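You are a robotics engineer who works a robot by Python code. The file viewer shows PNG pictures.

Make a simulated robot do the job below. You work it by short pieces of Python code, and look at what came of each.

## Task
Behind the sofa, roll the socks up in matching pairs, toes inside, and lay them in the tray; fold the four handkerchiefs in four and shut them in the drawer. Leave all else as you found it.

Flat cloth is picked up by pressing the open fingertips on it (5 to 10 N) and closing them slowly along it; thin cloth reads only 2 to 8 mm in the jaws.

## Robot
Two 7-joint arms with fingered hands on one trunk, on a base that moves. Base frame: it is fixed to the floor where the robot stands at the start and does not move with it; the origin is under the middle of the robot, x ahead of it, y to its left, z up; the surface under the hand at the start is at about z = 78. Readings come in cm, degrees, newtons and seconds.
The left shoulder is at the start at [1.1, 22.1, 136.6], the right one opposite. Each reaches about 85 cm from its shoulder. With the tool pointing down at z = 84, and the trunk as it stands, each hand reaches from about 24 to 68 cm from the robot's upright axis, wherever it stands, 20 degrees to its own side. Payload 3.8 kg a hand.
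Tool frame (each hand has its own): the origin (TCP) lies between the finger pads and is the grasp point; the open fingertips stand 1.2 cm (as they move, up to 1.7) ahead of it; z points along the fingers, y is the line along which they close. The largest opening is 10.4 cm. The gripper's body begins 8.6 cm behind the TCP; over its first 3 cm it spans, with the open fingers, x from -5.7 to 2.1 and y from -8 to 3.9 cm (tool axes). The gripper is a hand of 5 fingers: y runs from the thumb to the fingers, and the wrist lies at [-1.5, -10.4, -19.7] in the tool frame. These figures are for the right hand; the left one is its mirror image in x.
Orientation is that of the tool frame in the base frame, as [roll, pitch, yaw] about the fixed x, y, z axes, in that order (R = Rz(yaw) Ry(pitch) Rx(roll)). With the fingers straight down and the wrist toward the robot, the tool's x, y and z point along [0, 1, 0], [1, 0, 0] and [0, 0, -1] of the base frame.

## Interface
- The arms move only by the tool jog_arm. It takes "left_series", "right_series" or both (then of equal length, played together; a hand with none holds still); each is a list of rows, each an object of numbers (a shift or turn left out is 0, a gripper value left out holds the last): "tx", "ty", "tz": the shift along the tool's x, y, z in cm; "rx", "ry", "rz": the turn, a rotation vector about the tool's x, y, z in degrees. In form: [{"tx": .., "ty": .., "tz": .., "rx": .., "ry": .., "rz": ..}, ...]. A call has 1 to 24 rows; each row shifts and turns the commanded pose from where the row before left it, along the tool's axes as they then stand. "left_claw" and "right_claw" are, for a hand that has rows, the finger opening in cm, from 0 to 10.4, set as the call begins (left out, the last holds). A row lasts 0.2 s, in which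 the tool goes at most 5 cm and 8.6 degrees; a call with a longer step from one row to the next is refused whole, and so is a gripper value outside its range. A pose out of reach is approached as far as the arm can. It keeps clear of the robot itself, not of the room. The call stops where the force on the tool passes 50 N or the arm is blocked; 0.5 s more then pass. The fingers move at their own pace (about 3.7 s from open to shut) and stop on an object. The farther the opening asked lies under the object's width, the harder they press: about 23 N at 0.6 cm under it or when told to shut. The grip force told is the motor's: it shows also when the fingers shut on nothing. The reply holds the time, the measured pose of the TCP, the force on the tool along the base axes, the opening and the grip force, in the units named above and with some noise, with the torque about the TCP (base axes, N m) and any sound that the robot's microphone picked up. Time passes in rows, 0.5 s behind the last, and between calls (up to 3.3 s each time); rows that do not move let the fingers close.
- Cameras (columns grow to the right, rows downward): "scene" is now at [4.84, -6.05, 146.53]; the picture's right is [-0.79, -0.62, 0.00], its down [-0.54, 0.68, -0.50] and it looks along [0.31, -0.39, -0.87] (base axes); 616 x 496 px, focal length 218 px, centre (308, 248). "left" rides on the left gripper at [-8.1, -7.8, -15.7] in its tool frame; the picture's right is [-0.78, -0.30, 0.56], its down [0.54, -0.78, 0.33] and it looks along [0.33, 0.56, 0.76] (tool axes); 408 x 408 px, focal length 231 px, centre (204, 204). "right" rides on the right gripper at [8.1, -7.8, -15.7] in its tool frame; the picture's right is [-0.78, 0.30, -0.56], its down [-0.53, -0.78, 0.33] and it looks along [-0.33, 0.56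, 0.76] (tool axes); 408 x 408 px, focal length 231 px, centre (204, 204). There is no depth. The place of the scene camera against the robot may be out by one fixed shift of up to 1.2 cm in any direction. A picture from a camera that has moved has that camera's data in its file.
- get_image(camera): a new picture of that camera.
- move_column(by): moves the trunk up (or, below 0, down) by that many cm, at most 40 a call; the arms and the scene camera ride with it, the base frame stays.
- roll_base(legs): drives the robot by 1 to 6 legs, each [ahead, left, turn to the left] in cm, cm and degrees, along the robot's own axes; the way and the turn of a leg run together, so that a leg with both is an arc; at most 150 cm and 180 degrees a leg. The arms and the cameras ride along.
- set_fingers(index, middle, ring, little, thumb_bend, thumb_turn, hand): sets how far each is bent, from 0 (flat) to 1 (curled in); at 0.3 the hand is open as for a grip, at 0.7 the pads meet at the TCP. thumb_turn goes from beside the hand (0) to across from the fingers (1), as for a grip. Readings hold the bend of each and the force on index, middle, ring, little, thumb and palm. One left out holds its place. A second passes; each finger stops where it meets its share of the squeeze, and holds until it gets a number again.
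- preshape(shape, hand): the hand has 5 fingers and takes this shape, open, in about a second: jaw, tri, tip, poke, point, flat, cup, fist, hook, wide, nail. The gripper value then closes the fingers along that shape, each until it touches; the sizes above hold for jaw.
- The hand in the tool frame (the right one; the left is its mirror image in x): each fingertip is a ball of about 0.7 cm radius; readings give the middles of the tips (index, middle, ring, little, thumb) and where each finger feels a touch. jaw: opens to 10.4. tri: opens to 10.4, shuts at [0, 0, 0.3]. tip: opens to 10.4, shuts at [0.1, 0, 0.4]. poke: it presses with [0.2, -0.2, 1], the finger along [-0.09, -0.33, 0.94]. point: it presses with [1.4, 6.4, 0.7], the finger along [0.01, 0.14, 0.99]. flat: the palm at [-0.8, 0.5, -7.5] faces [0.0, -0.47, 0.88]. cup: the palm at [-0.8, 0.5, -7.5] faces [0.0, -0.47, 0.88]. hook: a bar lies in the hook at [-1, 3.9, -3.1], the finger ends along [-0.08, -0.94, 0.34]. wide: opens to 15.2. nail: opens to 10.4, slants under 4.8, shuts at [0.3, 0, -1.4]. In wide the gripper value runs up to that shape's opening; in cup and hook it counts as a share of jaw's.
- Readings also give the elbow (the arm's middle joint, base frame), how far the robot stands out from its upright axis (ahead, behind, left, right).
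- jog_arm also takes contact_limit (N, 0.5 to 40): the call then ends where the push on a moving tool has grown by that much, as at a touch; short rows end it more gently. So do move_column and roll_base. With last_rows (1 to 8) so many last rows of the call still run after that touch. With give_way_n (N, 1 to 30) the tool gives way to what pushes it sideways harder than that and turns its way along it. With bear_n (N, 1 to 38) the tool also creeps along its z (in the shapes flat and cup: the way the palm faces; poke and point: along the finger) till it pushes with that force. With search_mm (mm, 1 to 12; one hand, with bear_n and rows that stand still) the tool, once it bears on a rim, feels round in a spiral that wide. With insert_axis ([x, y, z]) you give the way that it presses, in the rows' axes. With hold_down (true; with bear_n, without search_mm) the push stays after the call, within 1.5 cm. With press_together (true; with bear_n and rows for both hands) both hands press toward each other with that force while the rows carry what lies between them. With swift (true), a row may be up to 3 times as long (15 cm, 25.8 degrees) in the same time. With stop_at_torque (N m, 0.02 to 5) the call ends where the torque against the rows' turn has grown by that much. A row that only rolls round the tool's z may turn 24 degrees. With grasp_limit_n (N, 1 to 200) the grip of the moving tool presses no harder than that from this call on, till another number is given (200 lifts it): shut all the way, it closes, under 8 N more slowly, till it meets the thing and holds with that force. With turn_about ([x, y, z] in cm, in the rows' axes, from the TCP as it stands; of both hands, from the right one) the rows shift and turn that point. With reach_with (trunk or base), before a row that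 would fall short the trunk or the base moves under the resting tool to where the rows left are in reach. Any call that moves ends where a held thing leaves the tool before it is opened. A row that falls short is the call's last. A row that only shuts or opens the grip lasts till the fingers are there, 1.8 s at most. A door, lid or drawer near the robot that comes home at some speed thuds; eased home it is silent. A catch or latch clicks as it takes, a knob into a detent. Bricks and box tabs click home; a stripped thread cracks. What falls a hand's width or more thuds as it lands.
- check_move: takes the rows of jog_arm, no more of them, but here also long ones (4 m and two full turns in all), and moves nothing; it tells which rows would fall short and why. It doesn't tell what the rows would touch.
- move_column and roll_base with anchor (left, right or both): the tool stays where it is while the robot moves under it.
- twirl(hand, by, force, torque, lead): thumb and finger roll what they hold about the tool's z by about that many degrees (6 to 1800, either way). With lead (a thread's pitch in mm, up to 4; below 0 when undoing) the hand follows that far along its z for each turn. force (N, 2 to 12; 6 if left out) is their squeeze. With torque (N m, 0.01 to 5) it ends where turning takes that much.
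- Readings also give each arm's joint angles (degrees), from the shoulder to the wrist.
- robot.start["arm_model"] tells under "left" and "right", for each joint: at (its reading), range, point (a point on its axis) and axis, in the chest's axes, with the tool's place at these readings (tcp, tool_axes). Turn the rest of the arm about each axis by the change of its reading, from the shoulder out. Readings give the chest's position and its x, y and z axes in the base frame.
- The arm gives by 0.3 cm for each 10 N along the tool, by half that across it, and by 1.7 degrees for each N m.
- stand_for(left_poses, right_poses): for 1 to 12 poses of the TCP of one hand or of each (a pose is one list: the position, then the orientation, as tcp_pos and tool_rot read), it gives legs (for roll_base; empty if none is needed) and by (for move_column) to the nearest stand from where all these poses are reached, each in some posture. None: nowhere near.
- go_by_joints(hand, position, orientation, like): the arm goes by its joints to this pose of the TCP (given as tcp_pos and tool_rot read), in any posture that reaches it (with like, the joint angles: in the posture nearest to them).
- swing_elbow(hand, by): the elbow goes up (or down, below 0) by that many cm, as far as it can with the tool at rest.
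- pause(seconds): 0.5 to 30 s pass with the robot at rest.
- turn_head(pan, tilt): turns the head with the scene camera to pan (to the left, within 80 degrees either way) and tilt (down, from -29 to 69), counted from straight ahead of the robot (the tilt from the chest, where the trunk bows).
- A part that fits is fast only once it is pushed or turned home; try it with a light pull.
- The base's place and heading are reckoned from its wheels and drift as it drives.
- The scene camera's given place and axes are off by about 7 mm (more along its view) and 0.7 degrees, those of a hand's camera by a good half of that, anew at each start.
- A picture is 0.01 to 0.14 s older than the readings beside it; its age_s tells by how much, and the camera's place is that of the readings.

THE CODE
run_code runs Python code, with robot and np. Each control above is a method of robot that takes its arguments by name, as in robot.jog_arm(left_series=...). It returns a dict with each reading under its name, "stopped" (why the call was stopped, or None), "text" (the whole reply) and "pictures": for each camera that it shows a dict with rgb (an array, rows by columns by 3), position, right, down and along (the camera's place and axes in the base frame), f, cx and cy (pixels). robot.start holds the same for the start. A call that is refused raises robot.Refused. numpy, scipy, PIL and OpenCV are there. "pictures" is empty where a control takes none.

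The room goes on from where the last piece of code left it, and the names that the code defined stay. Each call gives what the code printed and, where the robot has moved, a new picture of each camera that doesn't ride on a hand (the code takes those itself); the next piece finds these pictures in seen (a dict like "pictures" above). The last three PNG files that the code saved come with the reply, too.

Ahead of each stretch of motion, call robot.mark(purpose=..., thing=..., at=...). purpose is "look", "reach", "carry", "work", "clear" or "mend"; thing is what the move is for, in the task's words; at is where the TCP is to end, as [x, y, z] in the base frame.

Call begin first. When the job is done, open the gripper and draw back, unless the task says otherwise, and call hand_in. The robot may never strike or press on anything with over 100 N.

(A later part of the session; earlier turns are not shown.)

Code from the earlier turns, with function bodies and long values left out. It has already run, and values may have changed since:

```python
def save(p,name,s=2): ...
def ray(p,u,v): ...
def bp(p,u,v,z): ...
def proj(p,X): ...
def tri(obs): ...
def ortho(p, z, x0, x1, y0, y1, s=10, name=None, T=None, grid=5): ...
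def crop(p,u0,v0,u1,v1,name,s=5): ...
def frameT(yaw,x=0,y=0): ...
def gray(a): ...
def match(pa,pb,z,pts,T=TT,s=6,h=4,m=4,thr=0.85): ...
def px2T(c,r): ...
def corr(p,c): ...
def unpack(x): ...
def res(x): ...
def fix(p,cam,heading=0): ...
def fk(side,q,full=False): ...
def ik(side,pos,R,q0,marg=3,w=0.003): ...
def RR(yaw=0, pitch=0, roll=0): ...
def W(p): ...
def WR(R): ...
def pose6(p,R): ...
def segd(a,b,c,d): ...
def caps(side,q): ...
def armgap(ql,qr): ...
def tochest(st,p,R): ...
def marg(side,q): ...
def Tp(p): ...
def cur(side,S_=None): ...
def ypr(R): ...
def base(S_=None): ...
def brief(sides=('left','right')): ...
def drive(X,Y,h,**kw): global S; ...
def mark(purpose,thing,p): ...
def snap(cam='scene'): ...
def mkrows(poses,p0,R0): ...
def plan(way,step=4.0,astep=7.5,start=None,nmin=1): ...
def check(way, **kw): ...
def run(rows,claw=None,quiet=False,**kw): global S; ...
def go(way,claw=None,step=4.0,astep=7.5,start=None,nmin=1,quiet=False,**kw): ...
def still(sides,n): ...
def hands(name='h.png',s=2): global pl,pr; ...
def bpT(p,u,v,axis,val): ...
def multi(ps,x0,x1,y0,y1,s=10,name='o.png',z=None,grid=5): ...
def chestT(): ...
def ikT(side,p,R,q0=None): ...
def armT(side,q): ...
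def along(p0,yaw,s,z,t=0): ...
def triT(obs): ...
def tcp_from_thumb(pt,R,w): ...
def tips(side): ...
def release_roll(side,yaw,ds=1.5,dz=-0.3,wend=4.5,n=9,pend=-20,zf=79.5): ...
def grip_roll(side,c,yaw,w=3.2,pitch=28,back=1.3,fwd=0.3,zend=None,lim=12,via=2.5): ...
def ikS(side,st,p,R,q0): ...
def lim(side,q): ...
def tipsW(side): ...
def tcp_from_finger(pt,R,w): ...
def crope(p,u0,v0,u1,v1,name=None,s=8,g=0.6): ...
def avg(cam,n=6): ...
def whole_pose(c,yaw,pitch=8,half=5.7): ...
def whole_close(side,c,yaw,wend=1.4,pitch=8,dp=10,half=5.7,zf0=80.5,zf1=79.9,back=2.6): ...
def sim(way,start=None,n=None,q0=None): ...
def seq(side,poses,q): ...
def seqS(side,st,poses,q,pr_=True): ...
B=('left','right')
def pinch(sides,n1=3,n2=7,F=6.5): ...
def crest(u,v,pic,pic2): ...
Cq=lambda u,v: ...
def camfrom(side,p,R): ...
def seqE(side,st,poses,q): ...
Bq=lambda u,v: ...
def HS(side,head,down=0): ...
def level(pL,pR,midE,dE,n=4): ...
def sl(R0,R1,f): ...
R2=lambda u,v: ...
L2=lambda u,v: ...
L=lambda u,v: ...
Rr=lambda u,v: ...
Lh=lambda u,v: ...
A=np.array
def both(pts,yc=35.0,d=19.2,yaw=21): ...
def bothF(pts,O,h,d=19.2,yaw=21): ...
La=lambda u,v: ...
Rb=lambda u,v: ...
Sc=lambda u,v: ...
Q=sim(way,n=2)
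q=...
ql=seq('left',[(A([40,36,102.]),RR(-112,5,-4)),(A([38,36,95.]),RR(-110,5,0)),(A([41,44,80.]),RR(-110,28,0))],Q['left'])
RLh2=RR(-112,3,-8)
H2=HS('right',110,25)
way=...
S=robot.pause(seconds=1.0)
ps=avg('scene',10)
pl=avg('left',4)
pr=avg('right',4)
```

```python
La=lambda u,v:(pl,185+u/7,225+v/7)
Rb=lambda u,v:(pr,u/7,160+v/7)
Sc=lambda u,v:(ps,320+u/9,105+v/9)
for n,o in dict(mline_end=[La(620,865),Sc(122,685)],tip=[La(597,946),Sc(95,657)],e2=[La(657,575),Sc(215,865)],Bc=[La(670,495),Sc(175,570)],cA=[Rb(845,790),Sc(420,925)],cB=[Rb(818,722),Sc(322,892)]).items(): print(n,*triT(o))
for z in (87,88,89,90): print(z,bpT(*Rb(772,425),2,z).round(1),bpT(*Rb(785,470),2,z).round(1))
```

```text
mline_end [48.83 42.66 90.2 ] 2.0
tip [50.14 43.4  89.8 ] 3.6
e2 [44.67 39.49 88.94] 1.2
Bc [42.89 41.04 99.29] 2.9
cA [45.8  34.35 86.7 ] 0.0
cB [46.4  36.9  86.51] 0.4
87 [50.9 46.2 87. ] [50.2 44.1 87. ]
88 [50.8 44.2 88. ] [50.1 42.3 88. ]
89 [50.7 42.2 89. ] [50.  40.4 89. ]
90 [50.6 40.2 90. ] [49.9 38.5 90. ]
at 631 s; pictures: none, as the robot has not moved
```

```python
way={'left':[((52,27.5,103),RR(-102,3,-5)),((47.5,32.5,98.5),RR(-105,5,-3)),((42,38.5,91),RR(-108,8,0)),((37,44,82),RR(-110,10,0))],
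     'right':[((55,9,94),RR(35,2,40)),((56,9,93),RR(48,2,24)),((57,14,91),RR(60,2,10)),((57,21,88),RR(68,2,0))]}
Q=sim(way,n=2)
```

```text
0 l [ 47.  33. 108.] e0.0 19j6 [ 91  15 -60  69 111 -96 -49] r [53. 16. 93.] e0.0 33j5 [ 50  56 -46  79 131 -60  -9] gap 17.8
 2 l [ 51.  29. 105.] e0.0 24j6 [ 92   6 -63  55 107 -91 -53] r [54. 11. 94.] e0.0 39j5 [ 59  55 -48  68 125 -71 -17] gap 15.7
 4 l [ 52.  28. 103.] e0.0 29j6 [ 89   7 -64  56 104 -86 -52] r [55.  9. 94.] e0.0 39j6 [ 65  52 -50  64 118 -76 -24] gap 14.4
 6 l [ 49.  31. 100.] e0.0 32j6 [ 83  16 -63  72 105 -83 -51] r [56.  9. 93.] e0.0 37j6 [ 68  51 -52  64 112 -78 -31] gap 16.5
 8 l [46. 34. 97.] e0.0 35j6 [ 76  27 -63  86 105 -80 -52] r [56. 10. 93.] e0.0 38j6 [ 70  49 -54  66 108 -77 -38] gap 19.4
10 l [43. 38. 92.] e0.0 40j6 [ 67  37 -62  97 105 -75 -57] r [57. 13. 91.] e0.0 42j6 [ 70  47 -56  71 102 -73 -41] gap 20.5
12 l [40. 41. 87.] e0.0 41j4 [ 60  45 -62 103 105 -72 -64] r [57. 17. 90.] e0.0 46j6 [ 68  45 -58  76  98 -69 -42] gap 21.5
14 l [37. 44. 82.] e0.0 40j4 [ 52  51 -63 104 106 -68 -72] r [57. 21. 88.] e0.0 51j6 [ 67  43 -60  80  93 -64 -42] gap 22.4
14 l [37. 44. 82.] e0.0 40j4 [ 52  51 -63 104 106 -68 -72] r [57. 21. 88.] e0.0 51j6 [ 67  43 -60  80  93 -64 -42] gap 22.4
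at 631 s; pictures: none, as the robot has not moved
```

```python
mark('mend','yellow handkerchief',(37,44,82))
go({s:way[s][:1] for s in B},step=2.4,quiet=True)
go({s:way[s][1:] for s in B},step=2.0,claw={'right':3.0})
print(S['left_fingertips'])
ps=avg('scene',3);hands()
multi([ps,pl,pr],30,66,22,56,s=15,name='o.png',z=78.5)
```

```text
t 638.2 stopped: None base [-0.9 35.8  0. ] chest [ -0.2  35.8 116.6] bow 7.2
  left [36.98 43.93 81.9 ] ypr [-109.9   10.    -0.3] F [-0.2 -0.6  0.1] w 0.0 g 12.6 ff [0.0, 0.0, 0.0, 0.0, 0.0, 0.0] q [52, 50, -63, 104, 106, -68, -72]
  right [57.09 20.94 88.03] ypr [67.8  2.1  0.3] F [-0.1 -0.1 -0.1] w 3.04 g 0.1 ff [0.0, 0.1, 0.0, 0.0, 0.0, 0.0] q [67, 42, -60, 79, 93, -64, -42]
  ! left joints allow a turn about the tool's z of: [130.0, -150.0]
  ! right joints allow a turn about the tool's z of: [200.0, -70.0]
[[-0.7, 0.6, 0.45], [1.12, 0.27, 0.56], [2.73, -0.09, 0.0], [4.3, 0.23, -1.29], [0.05, -0.37, 0.38]]
at 641 s; pictures: scene, h.png, o.png
```

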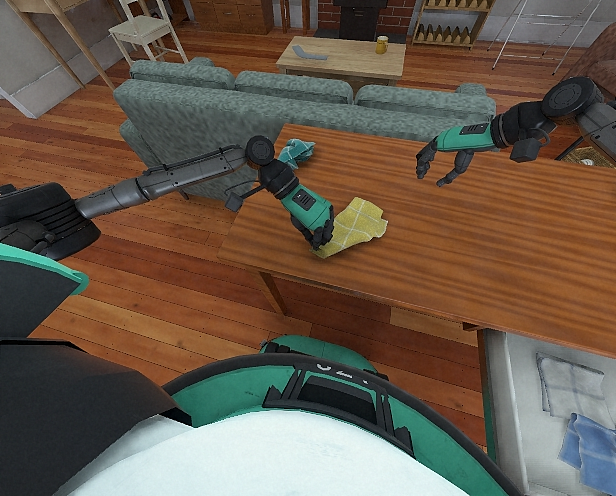

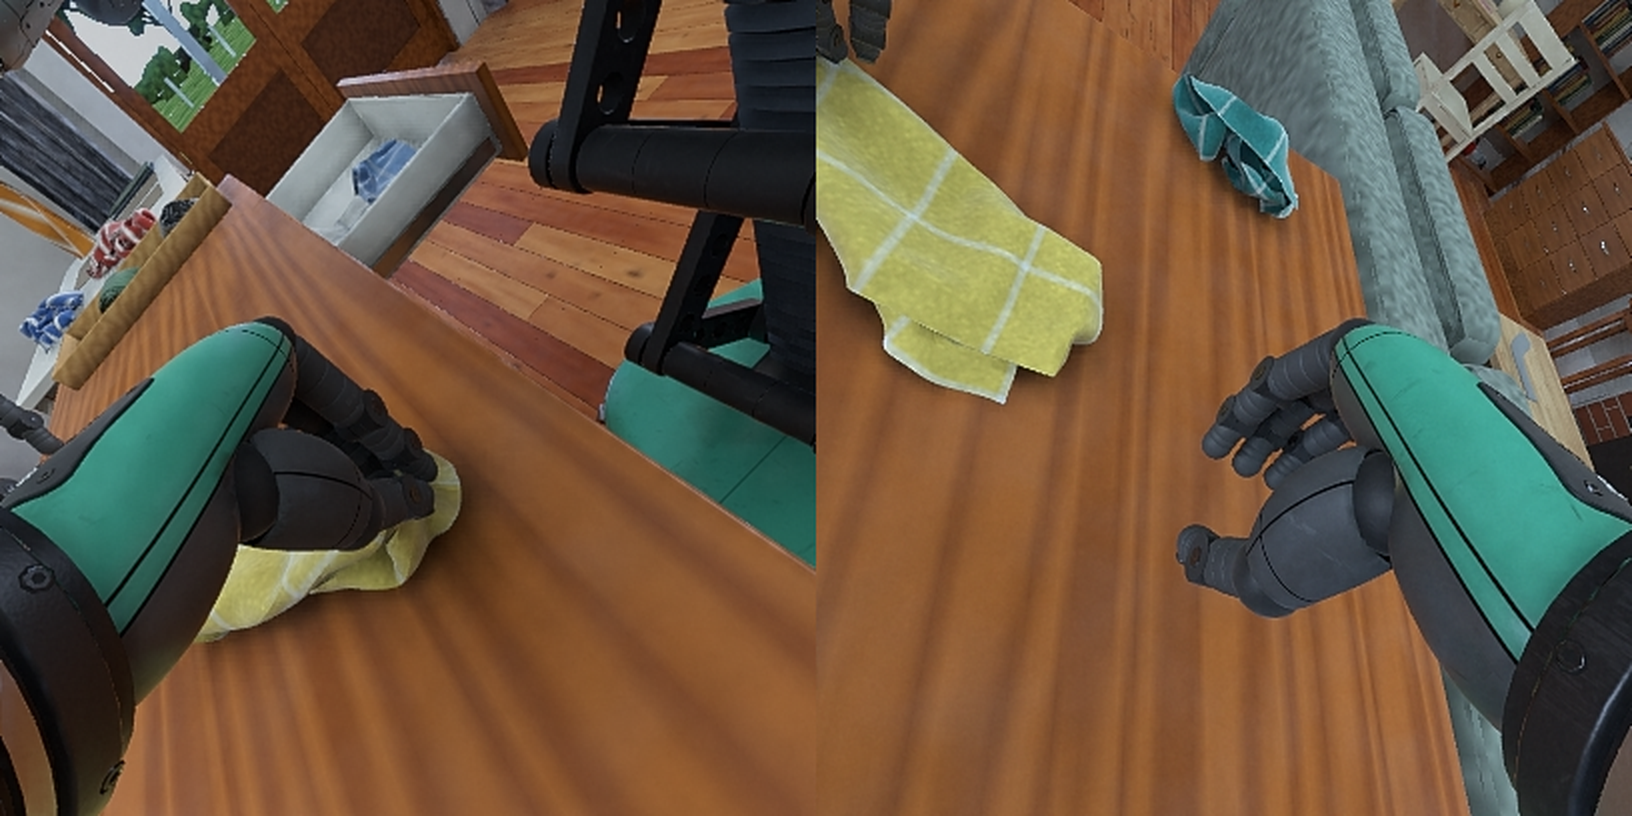

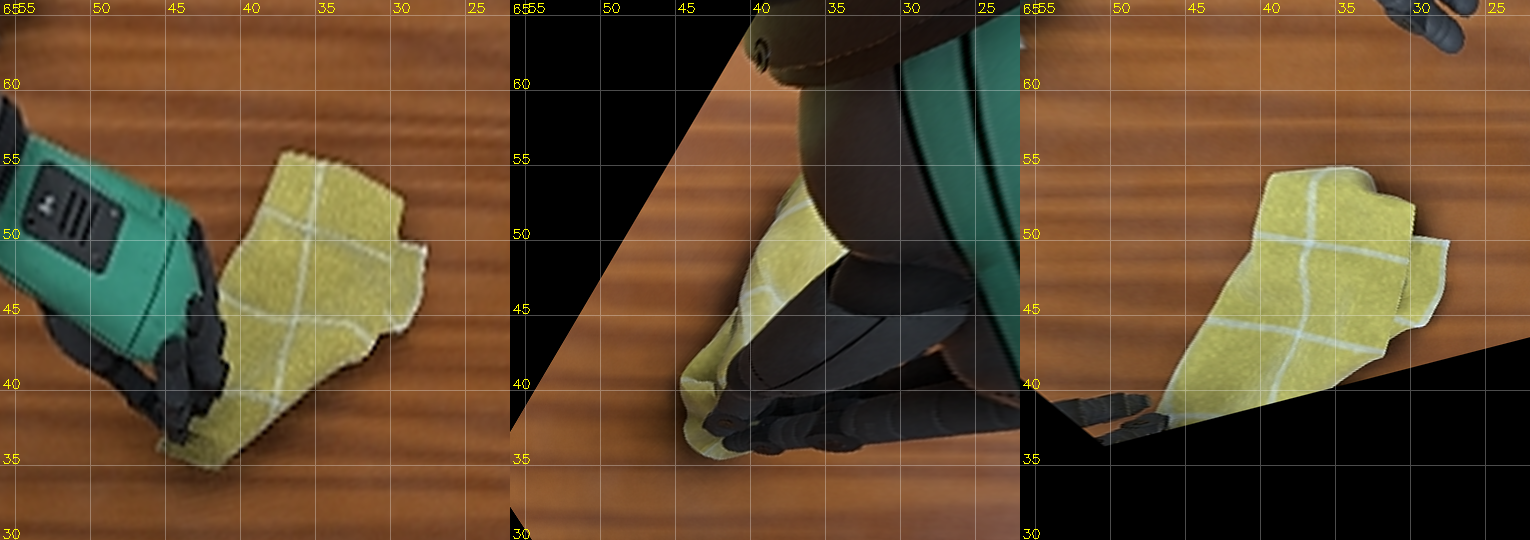

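```python
mark('mend','yellow handkerchief',(39,49,88))
way={'left':[((37.5,45.5,85.5),RR(-100,8)),((39,50,88),RR(-65,5))]}
go(way,claw={'left':3.0})
ps=avg('scene',4);hands()
multi([ps,pl,pr],30,62,22,52,s=17,name='o.png',z=78.8)
crop(ps,300,185,400,270,'c.png',10)
```

```text
t 642.6 stopped: None base [-0.9 35.8  0. ] chest [ -0.2  35.8 116.6] bow 7.2
  left [39.03 49.97 88.03] ypr [-64.8   5.4   0.3] F [-0.2 -0.5  0.2] w 3.02 g 0.0 ff [0.1, 0.0, 0.1, 0.0, 0.1, 0.1] q [50, 74, -58, 127, 85, -46, -20]
  ! left joints allow a turn about the tool's z of: [180.0, -150.0]
at 643 s; pictures: scene, h.png, o.png, c.png
```

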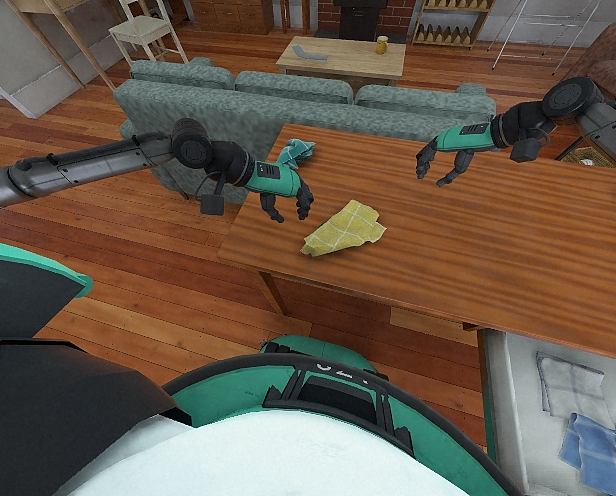

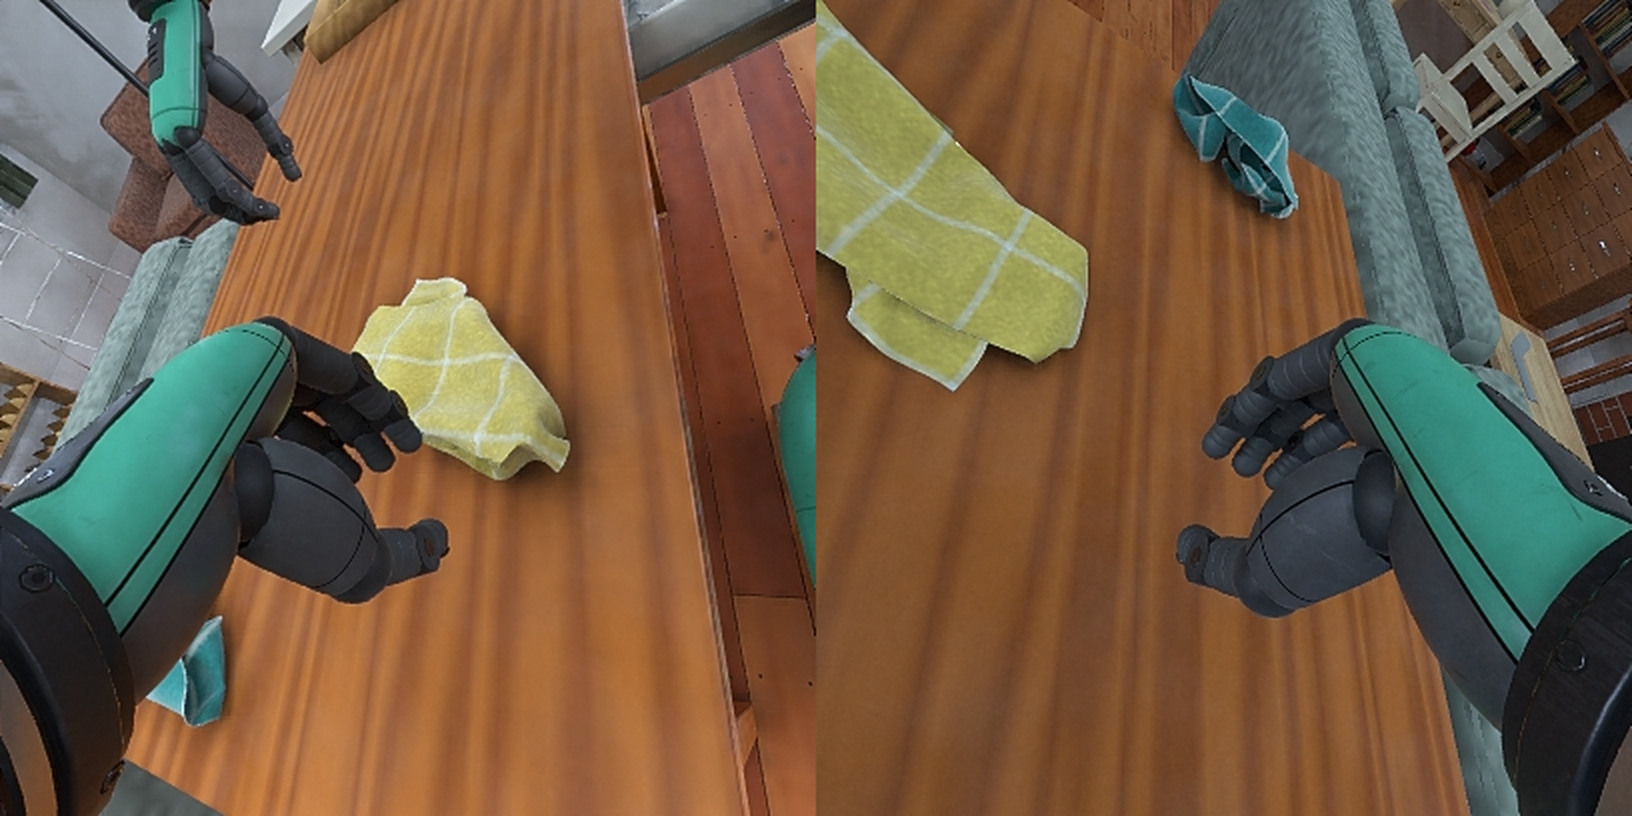

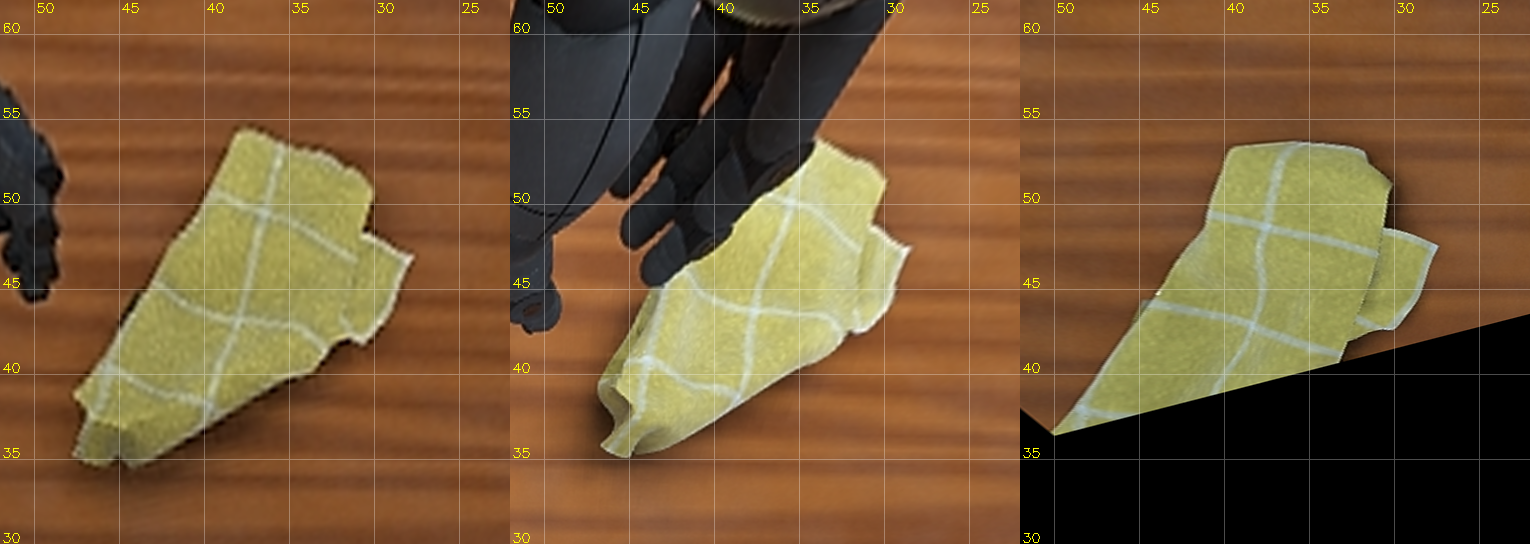

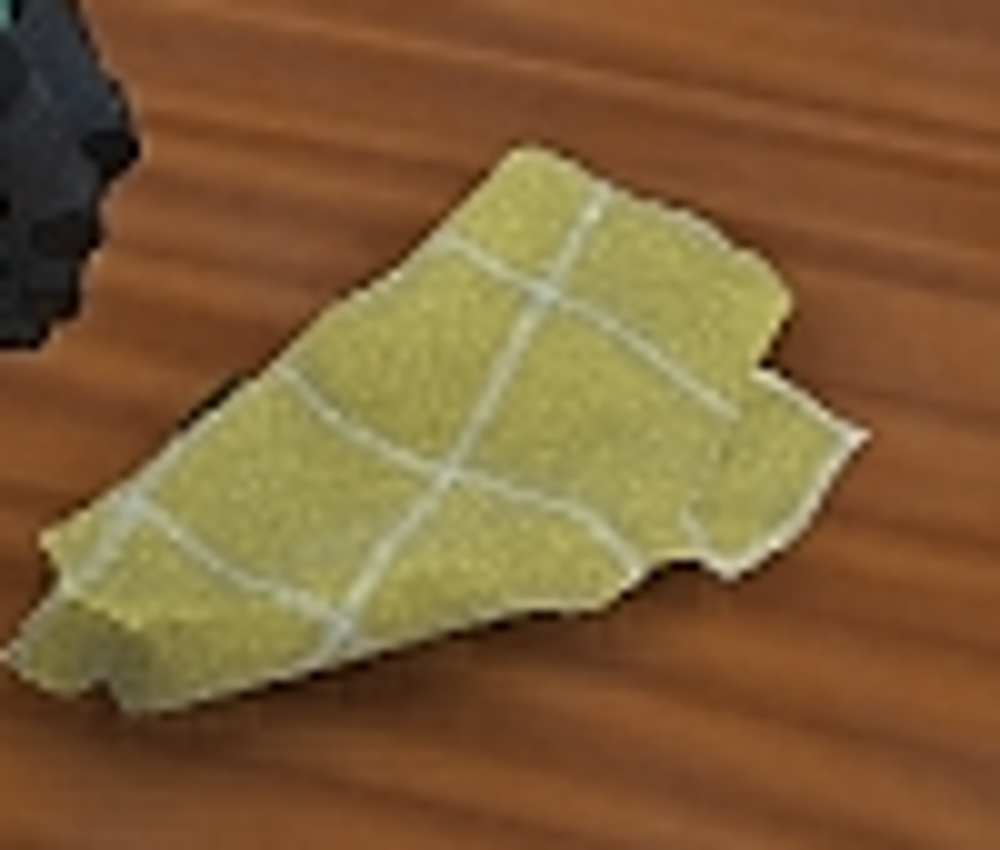

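```python
mark('mend','yellow handkerchief',(50.3,32.4,79.3))
way={'right':[((53,26,86.5),RR(48,2)),((51,29,84),RR(32,2))],'left':[((43,53,90),RR(-50,5)),((46,55,92),RR(-35,6))]}
Q=sim(way,n=2)
go(way,claw={'right':2.6})
ps=avg('scene',2);hands()
multi([ps,pl,pr],40,60,22,42,s=26,name='o.png',z=78.8,grid=2)
```

```text
0 r [55. 23. 88.] e0.0 55j4 [ 65  45 -61  89  85 -59 -28] l [40. 51. 89.] e0.0 17j4 [ 51  74 -57 127  83 -46 -14] gap 24.6
 2 r [53. 26. 86.] e0.0 42j4 [ 62  46 -63 102  65 -55   3] l [43. 53. 90.] e0.0 19j4 [ 52  75 -55 125  77 -47  -2] gap 21.9
 4 r [51. 29. 84.] e0.0 36j4 [ 57  43 -64 108  44 -60  29] l [46. 55. 92.] e0.0 19j4 [ 54  75 -54 125  67 -49  16] gap 19.2
 4 r [51. 29. 84.] e0.0 36j4 [ 57  43 -64 108  44 -60  29] l [46. 55. 92.] e0.0 19j4 [ 54  75 -54 125  67 -49  16] gap 19.2
t 644.2 stopped: None base [-0.9 35.8  0. ] chest [ -0.2  35.7 116.5] bow 7.3
  right [51.05 28.93 83.95] ypr [31.8  2.2 -0.3] F [ 0.2 -0.3  0. ] w 2.72 g 0.0 ff [0.0, 0.0, 0.0, 0.1, 0.1, 0.1] q [60, 44, -68, 108, 44, -58, 32]
  left [45.96 55.02 91.93] ypr [-34.9   5.9  -0.3] F [-0.2 -0.3 -0.1] w 3.02 g 0.1 ff [0.0, 0.0, 0.0, 0.1, 0.0, 0.0] q [56, 75, -56, 125, 68, -49, 16]
  ! left joints allow a turn about the tool's z of: [190.0, -140.0]
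  ! right joints allow a turn about the tool's z of: [150.0, -180.0]
at 644 s; pictures: scene, h.png, o.png
```

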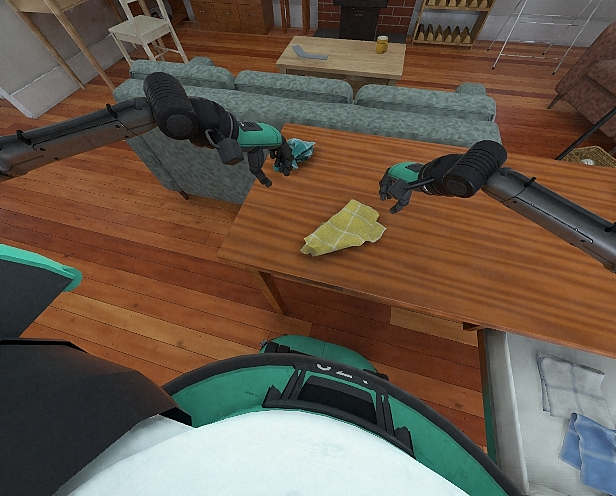

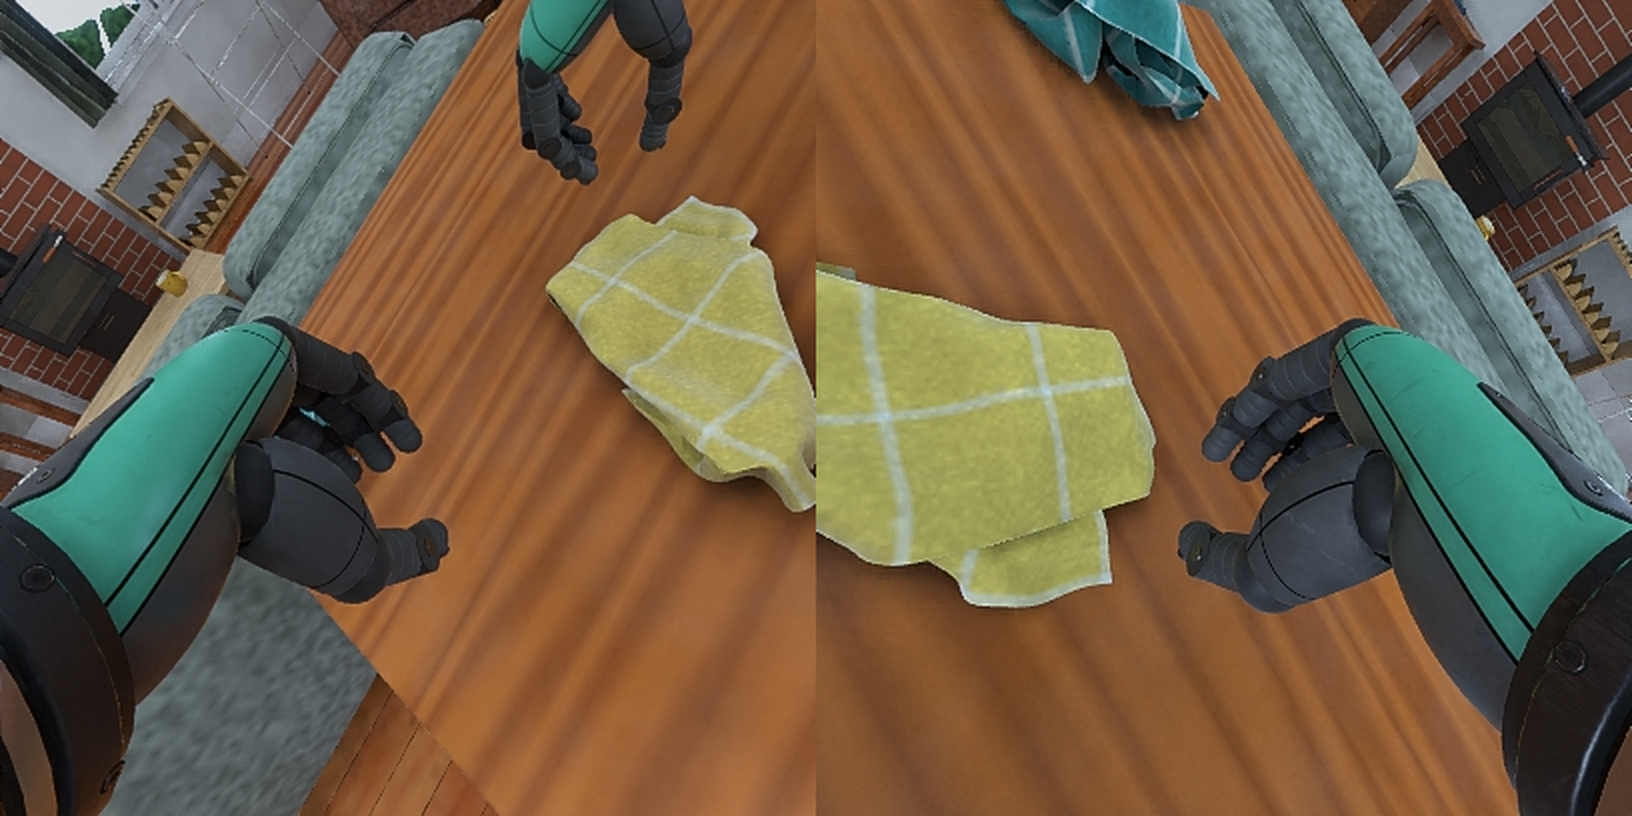

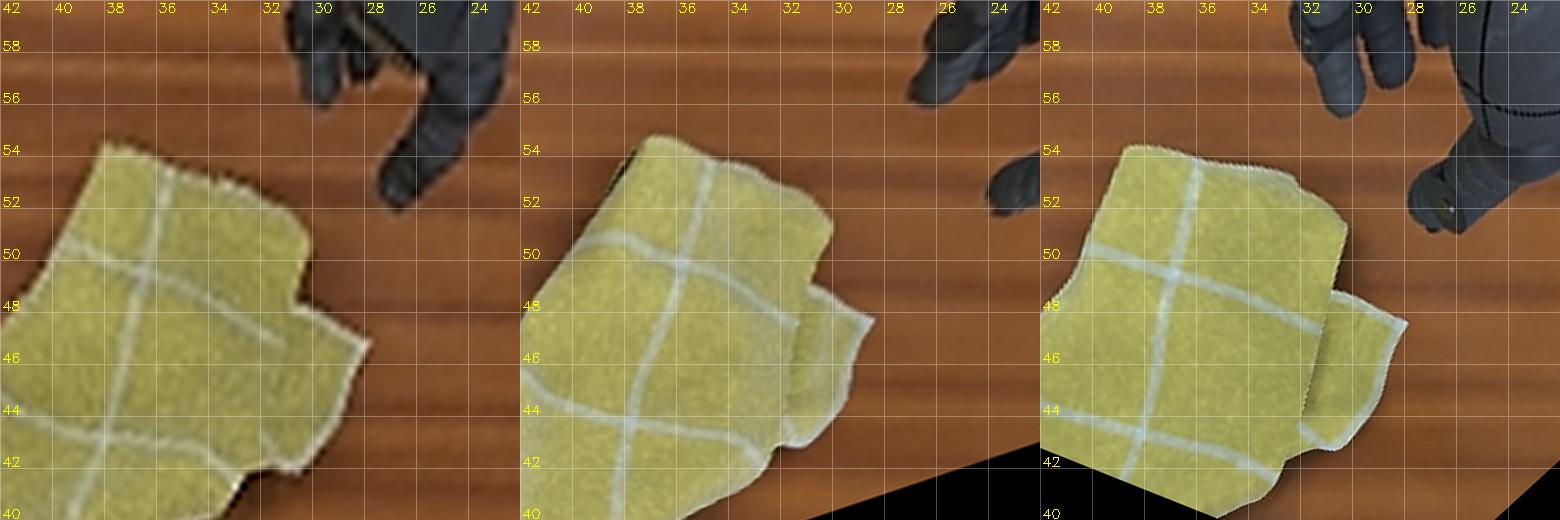

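```python
way={'right':[((47.5,29.3,82.5),RR(0,2)),((45.4,29.9,80.4),RR(-22,2))]}
Q=sim(way,n=2)
go(way,claw={'right':2.5})
print(tips('right').round(1))
pr=snap('right');ps=snap('scene')
multi([pr],40,54,22,36,s=50,name='o.png',z=78.2,grid=2)
```

```text
0 r [50. 29. 84.] e0.0 33j4 [ 59  44 -68 111  38 -62  41] gap 18.0
 2 r [49. 29. 83.] e0.0 30j4 [ 56  41 -68 114  27 -73  58] gap 15.7
 4 r [47. 29. 82.] e0.0 29j4 [ 53  37 -69 115  19 -84  71] gap 13.3
 6 r [46. 30. 81.] e0.0 20j6 [ 51  32 -70 114  13 -95  83] gap 11.0
 7 r [45. 30. 80.] e0.0 15j6 [  50   29  -70  112   10 -100   88] gap 9.9
t 646.2 stopped: None base [-0.9 35.8  0. ] chest [ -0.2  35.8 116.6] bow 7.2
  right [45.36 29.95 80.41] ypr [-21.8   2.    0.2] F [-0.2 -0.4  0. ] w 2.65 g 0.0 ff [0.1, 0.1, 0.1, 0.0, 0.0, 0.0] q [49, 29, -70, 112, 10, -99, 88]
  ! right joints allow a turn about the tool's z of: [80.0, -250.0]
[[47.4 29.8 80.1]
 [46.7 28.2 80. ]
 [46.2 26.7 80.5]
 [45.8 25.2 81.7]
 [43.5 30.8 80. ]]
at 646 s; pictures: scene, o.png
```

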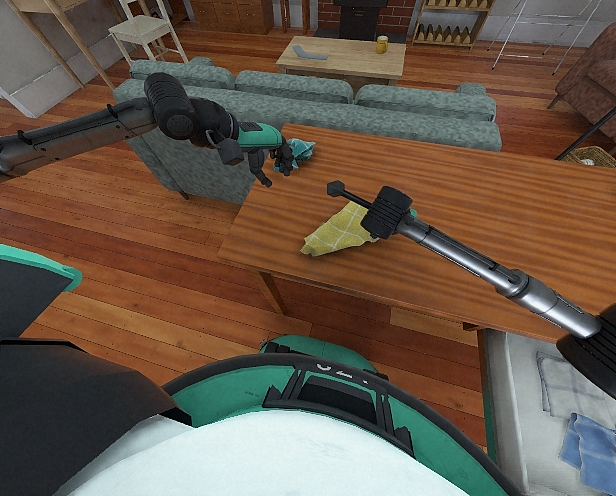

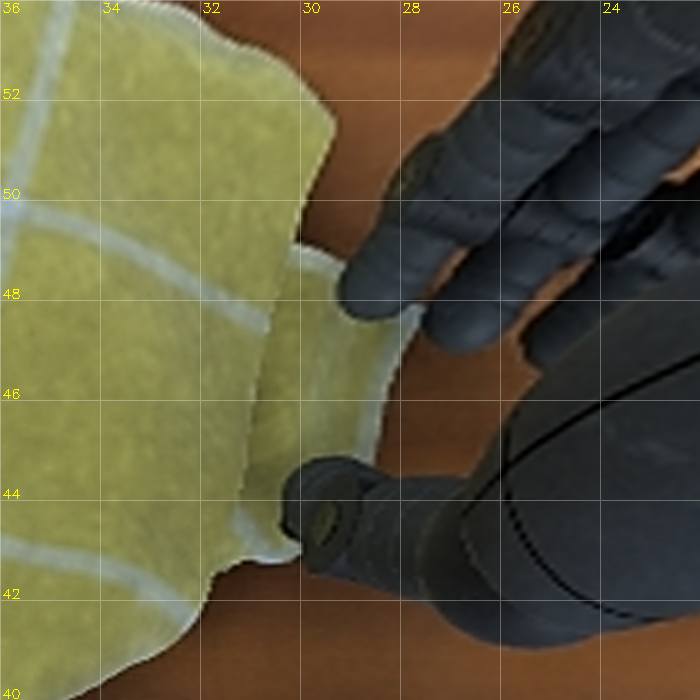

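```python
go({'right':[((45.8,29.5,79.5),RR(-22,2))]},quiet=True,grasp_limit_n=12)
pinch(['right'],F=6,n2=6)
print(S['right_fingertips'])
go({'right':[((46,28.5,83),RR(-18,2))]},step=1.5,grasp_limit_n=11)
print(S['right_fingertips'])
hands()
```

```text
contact z [np.float64(79.36)]
t 649.6 stopped: None base [-0.9 35.8  0. ] chest [ -0.3  35.8 116.6] bow 7.2
  right [45.87 29.4  79.16] ypr [-22.1   2.1   0. ] F [ 0.4 -1.8  8. ] w 0.94 g 11.9 ff [1.5, 0.0, 0.0, 0.0, 0.1, 0.1] q [48, 29, -70, 110, 9, -97, 88]
  ! right joints allow a turn about the tool's z of: [30.0, -250.0]
[[0.59, 0.98, 0.33], [-1.06, 0.83, 0.21], [-2.69, 0.78, 0.01], [-4.21, 0.89, -1.2], [0.07, -0.29, -0.02]]
t 650.6 stopped: None base [-0.9 35.8  0. ] chest [ -0.2  35.8 116.6] bow 7.2
  right [45.96 28.56 82.67] ypr [-18.1   1.9  -0.3] F [ 0.3 -0.1 -0.2] w 0.65 g 11.2 ff [0.0, 0.0, 0.1, 0.0, 0.1, 0.0] q [50, 32, -67, 116, 13, -98, 83]
  ! right joints allow a turn about the tool's z of: [80.0, -250.0]
[[0.59, 0.98, 0.33], [-1.09, 0.72, 0.31], [-2.7, 0.53, 0.01], [-4.31, 0.64, -1.17], [0.03, -0.21, 0.06]]
at 651 s; pictures: scene, h.png
```

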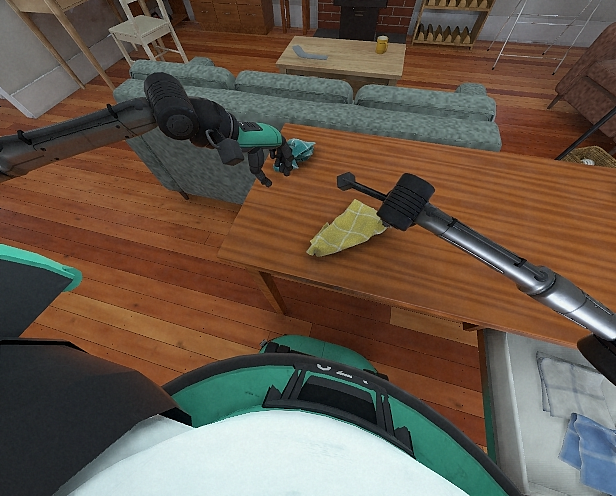

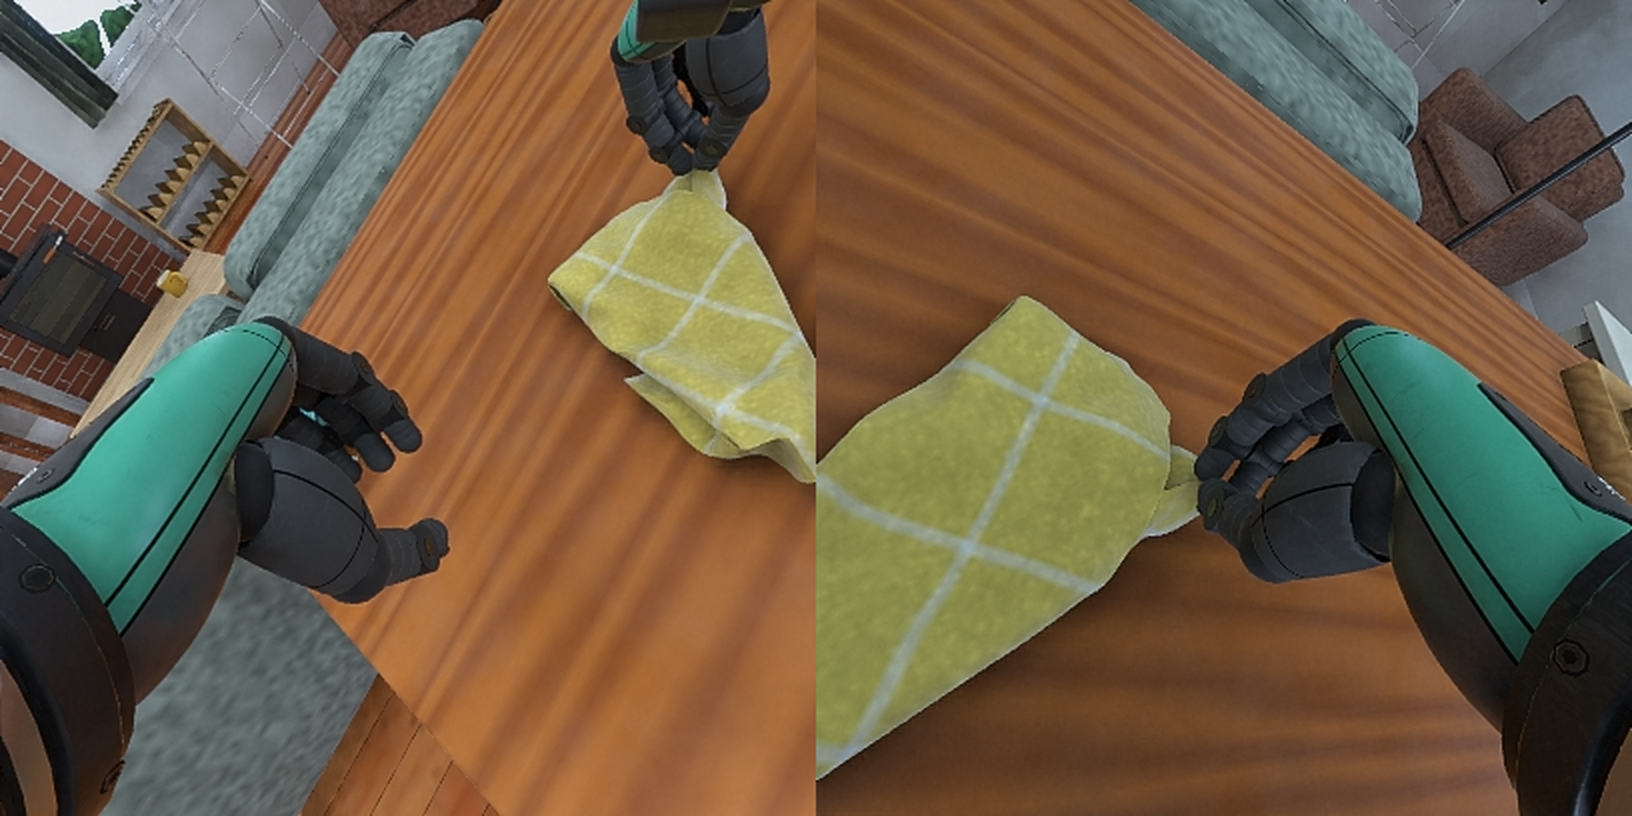

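```python
HL=HS('left',-45,25);Rm=RR(-15,12,-12)
way={'right':[((50,28,95),RR(-5,12)),((55,27,107),RR(8,25)),((58,27,116),RR(15,32))],
     'left':[((49,54,93),Rm),((52,51,95),sl(Rm,HL,0.5)),((53,46,96),HL)]}
Q=sim(way,n=3)
mark('work','yellow handkerchief',(58,27,116))
go(way,claw={'left':3.0})
S=robot.pause(seconds=0.8)
print(S['right_fingertips'])
ps=snap('scene');hands()
crop(ps,360,0,480,190,'c.png',6)
```

```text
0 r [47. 28. 87.] e0.0 17j6 [ 54  34 -65 118  15 -98  79] l [47. 55. 92.] e0.0 19j4 [ 55  75 -55 125  64 -47  24] gap 11.9
 3 r [51. 28. 97.] e0.0 21j4 [ 62  37 -60 123  21 -94  67] l [49. 54. 93.] e0.0 19j4 [ 50  73 -52 125  52 -43  49] gap 11.0
 6 r [ 54.  27. 104.] e0.0 21j4 [ 67  41 -54 123  26 -86  59] l [51. 52. 94.] e0.0 18j4 [ 43  71 -47 126  36 -41  78] gap 13.7
 9 r [ 56.  27. 109.] e0.0 24j4 [ 71  42 -50 120  30 -79  52] l [52. 50. 95.] e0.0 16j4 [ 32  63 -40 128  16 -46 106] gap 15.9
12 r [ 58.  27. 115.] e0.0 28j4 [ 75  41 -47 116  35 -75  46] l [53. 47. 96.] e0.0 15j4 [ 25  48 -37 129  -2 -57 125] gap 17.5
13 r [ 58.  27. 116.] e0.0 29j4 [ 76  41 -47 115  36 -73  44] l [53. 46. 96.] e0.0 15j4 [ 23  43 -38 129  -9 -61 130] gap 18.0
t 653.9 stopped: None base [-0.9 35.8  0. ] chest [ -0.2  35.7 116.6] bow 7.2
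  right [ 58.02  26.91 116.04] ypr [14.9 31.9  0.2] F [ 0.2  0.1 -0.1] w 0.67 g 11.3 ff [0.0, 0.1, 0.0, 0.0, 0.0, 0.0] q [76, 41, -47, 115, 37, -73, 44]
  left [52.97 45.96 96.03] ypr [ 44.9  -0.2 -65.2] F [-0.5 -0.9 -0.2] w 3.02 g 0.0 ff [0.0, 0.1, 0.1, 0.0, 0.2, 0.0] q [24, 44, -39, 129, -8, -61, 132]
  ! left joints allow a turn about the tool's z of: [60.0, -100.0]
  ! right joints allow a turn about the tool's z of: [60.0, -200.0]
[[0.55, 0.71, 0.34], [-1.11, 0.65, 0.14], [-2.7, 0.53, 0.01], [-4.31, 0.64, -1.17], [0.0, -0.08, -0.05]]
at 656 s; pictures: scene, h.png, c.png
```

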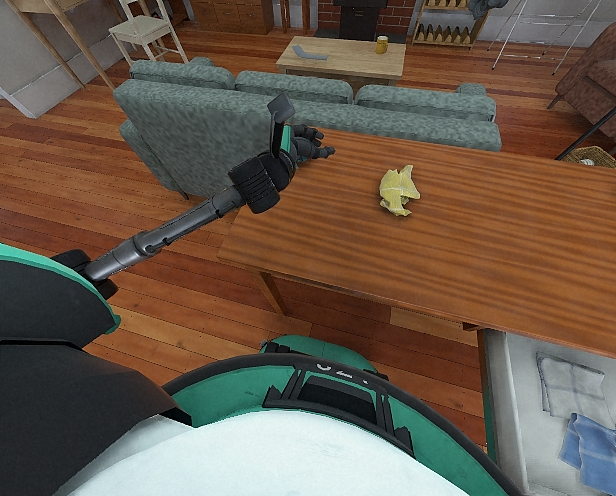

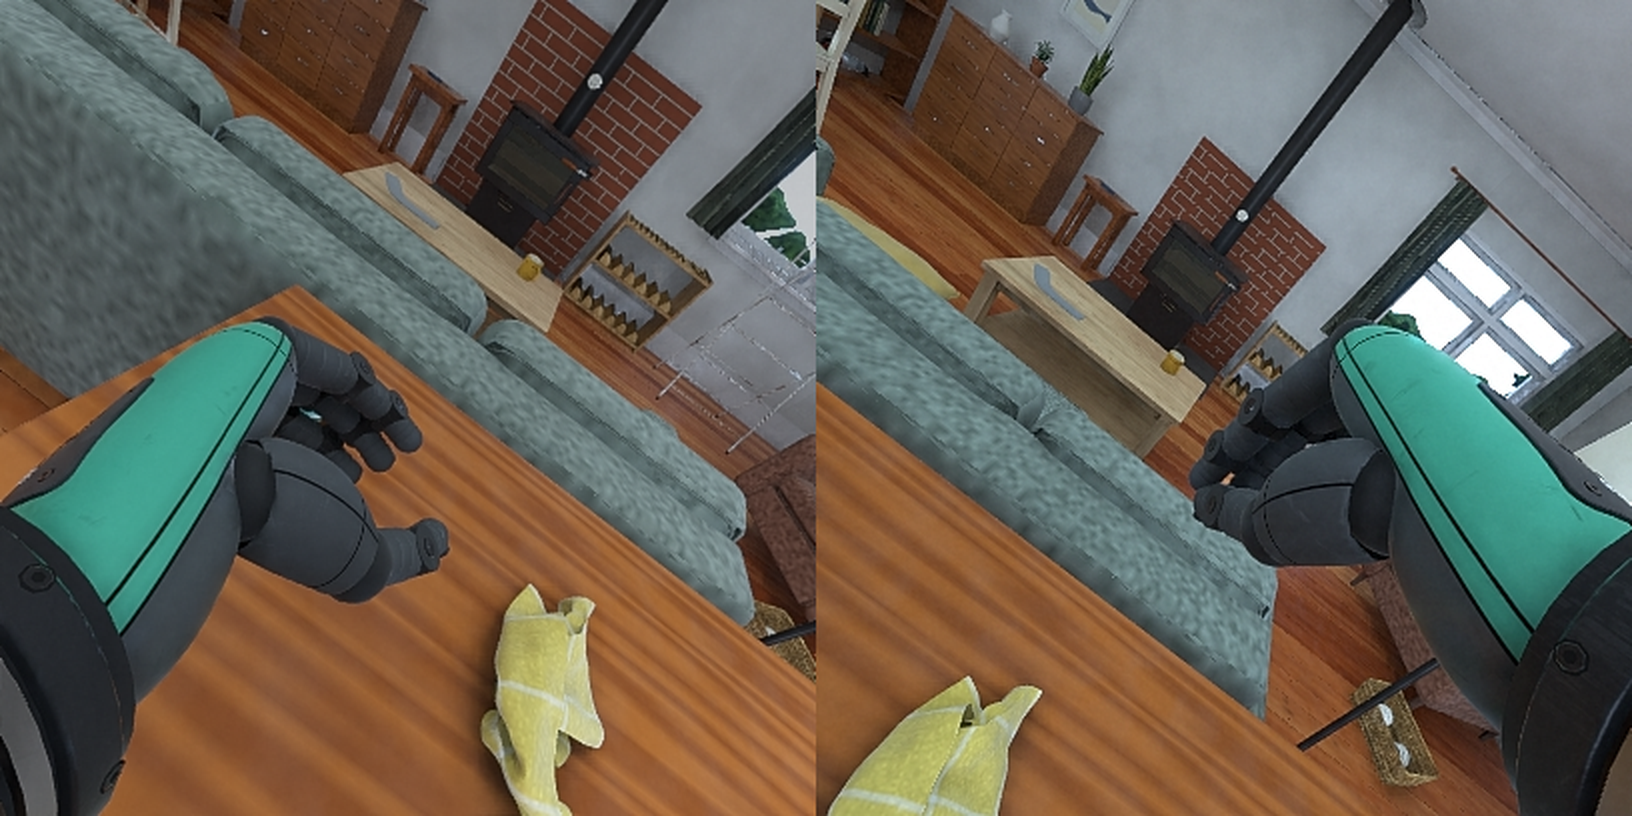

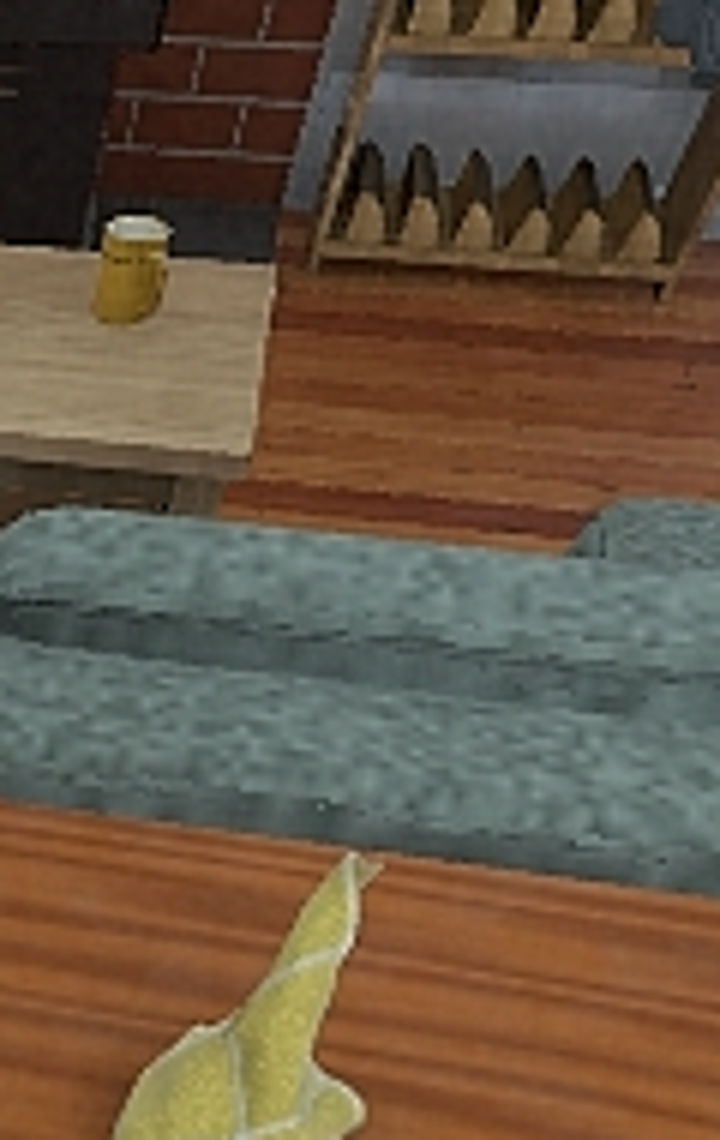

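```python
ps=avg('scene',8);pl=avg('left',3);pr=avg('right',3)
crop(ps,365,150,435,230,'c.png',12)
crop(pl,220,275,330,408,'a.png',8)
crop(pr,0,320,140,408,'b.png',7)
```

```text
at 656 s; pictures: c.png, a.png, b.png
```

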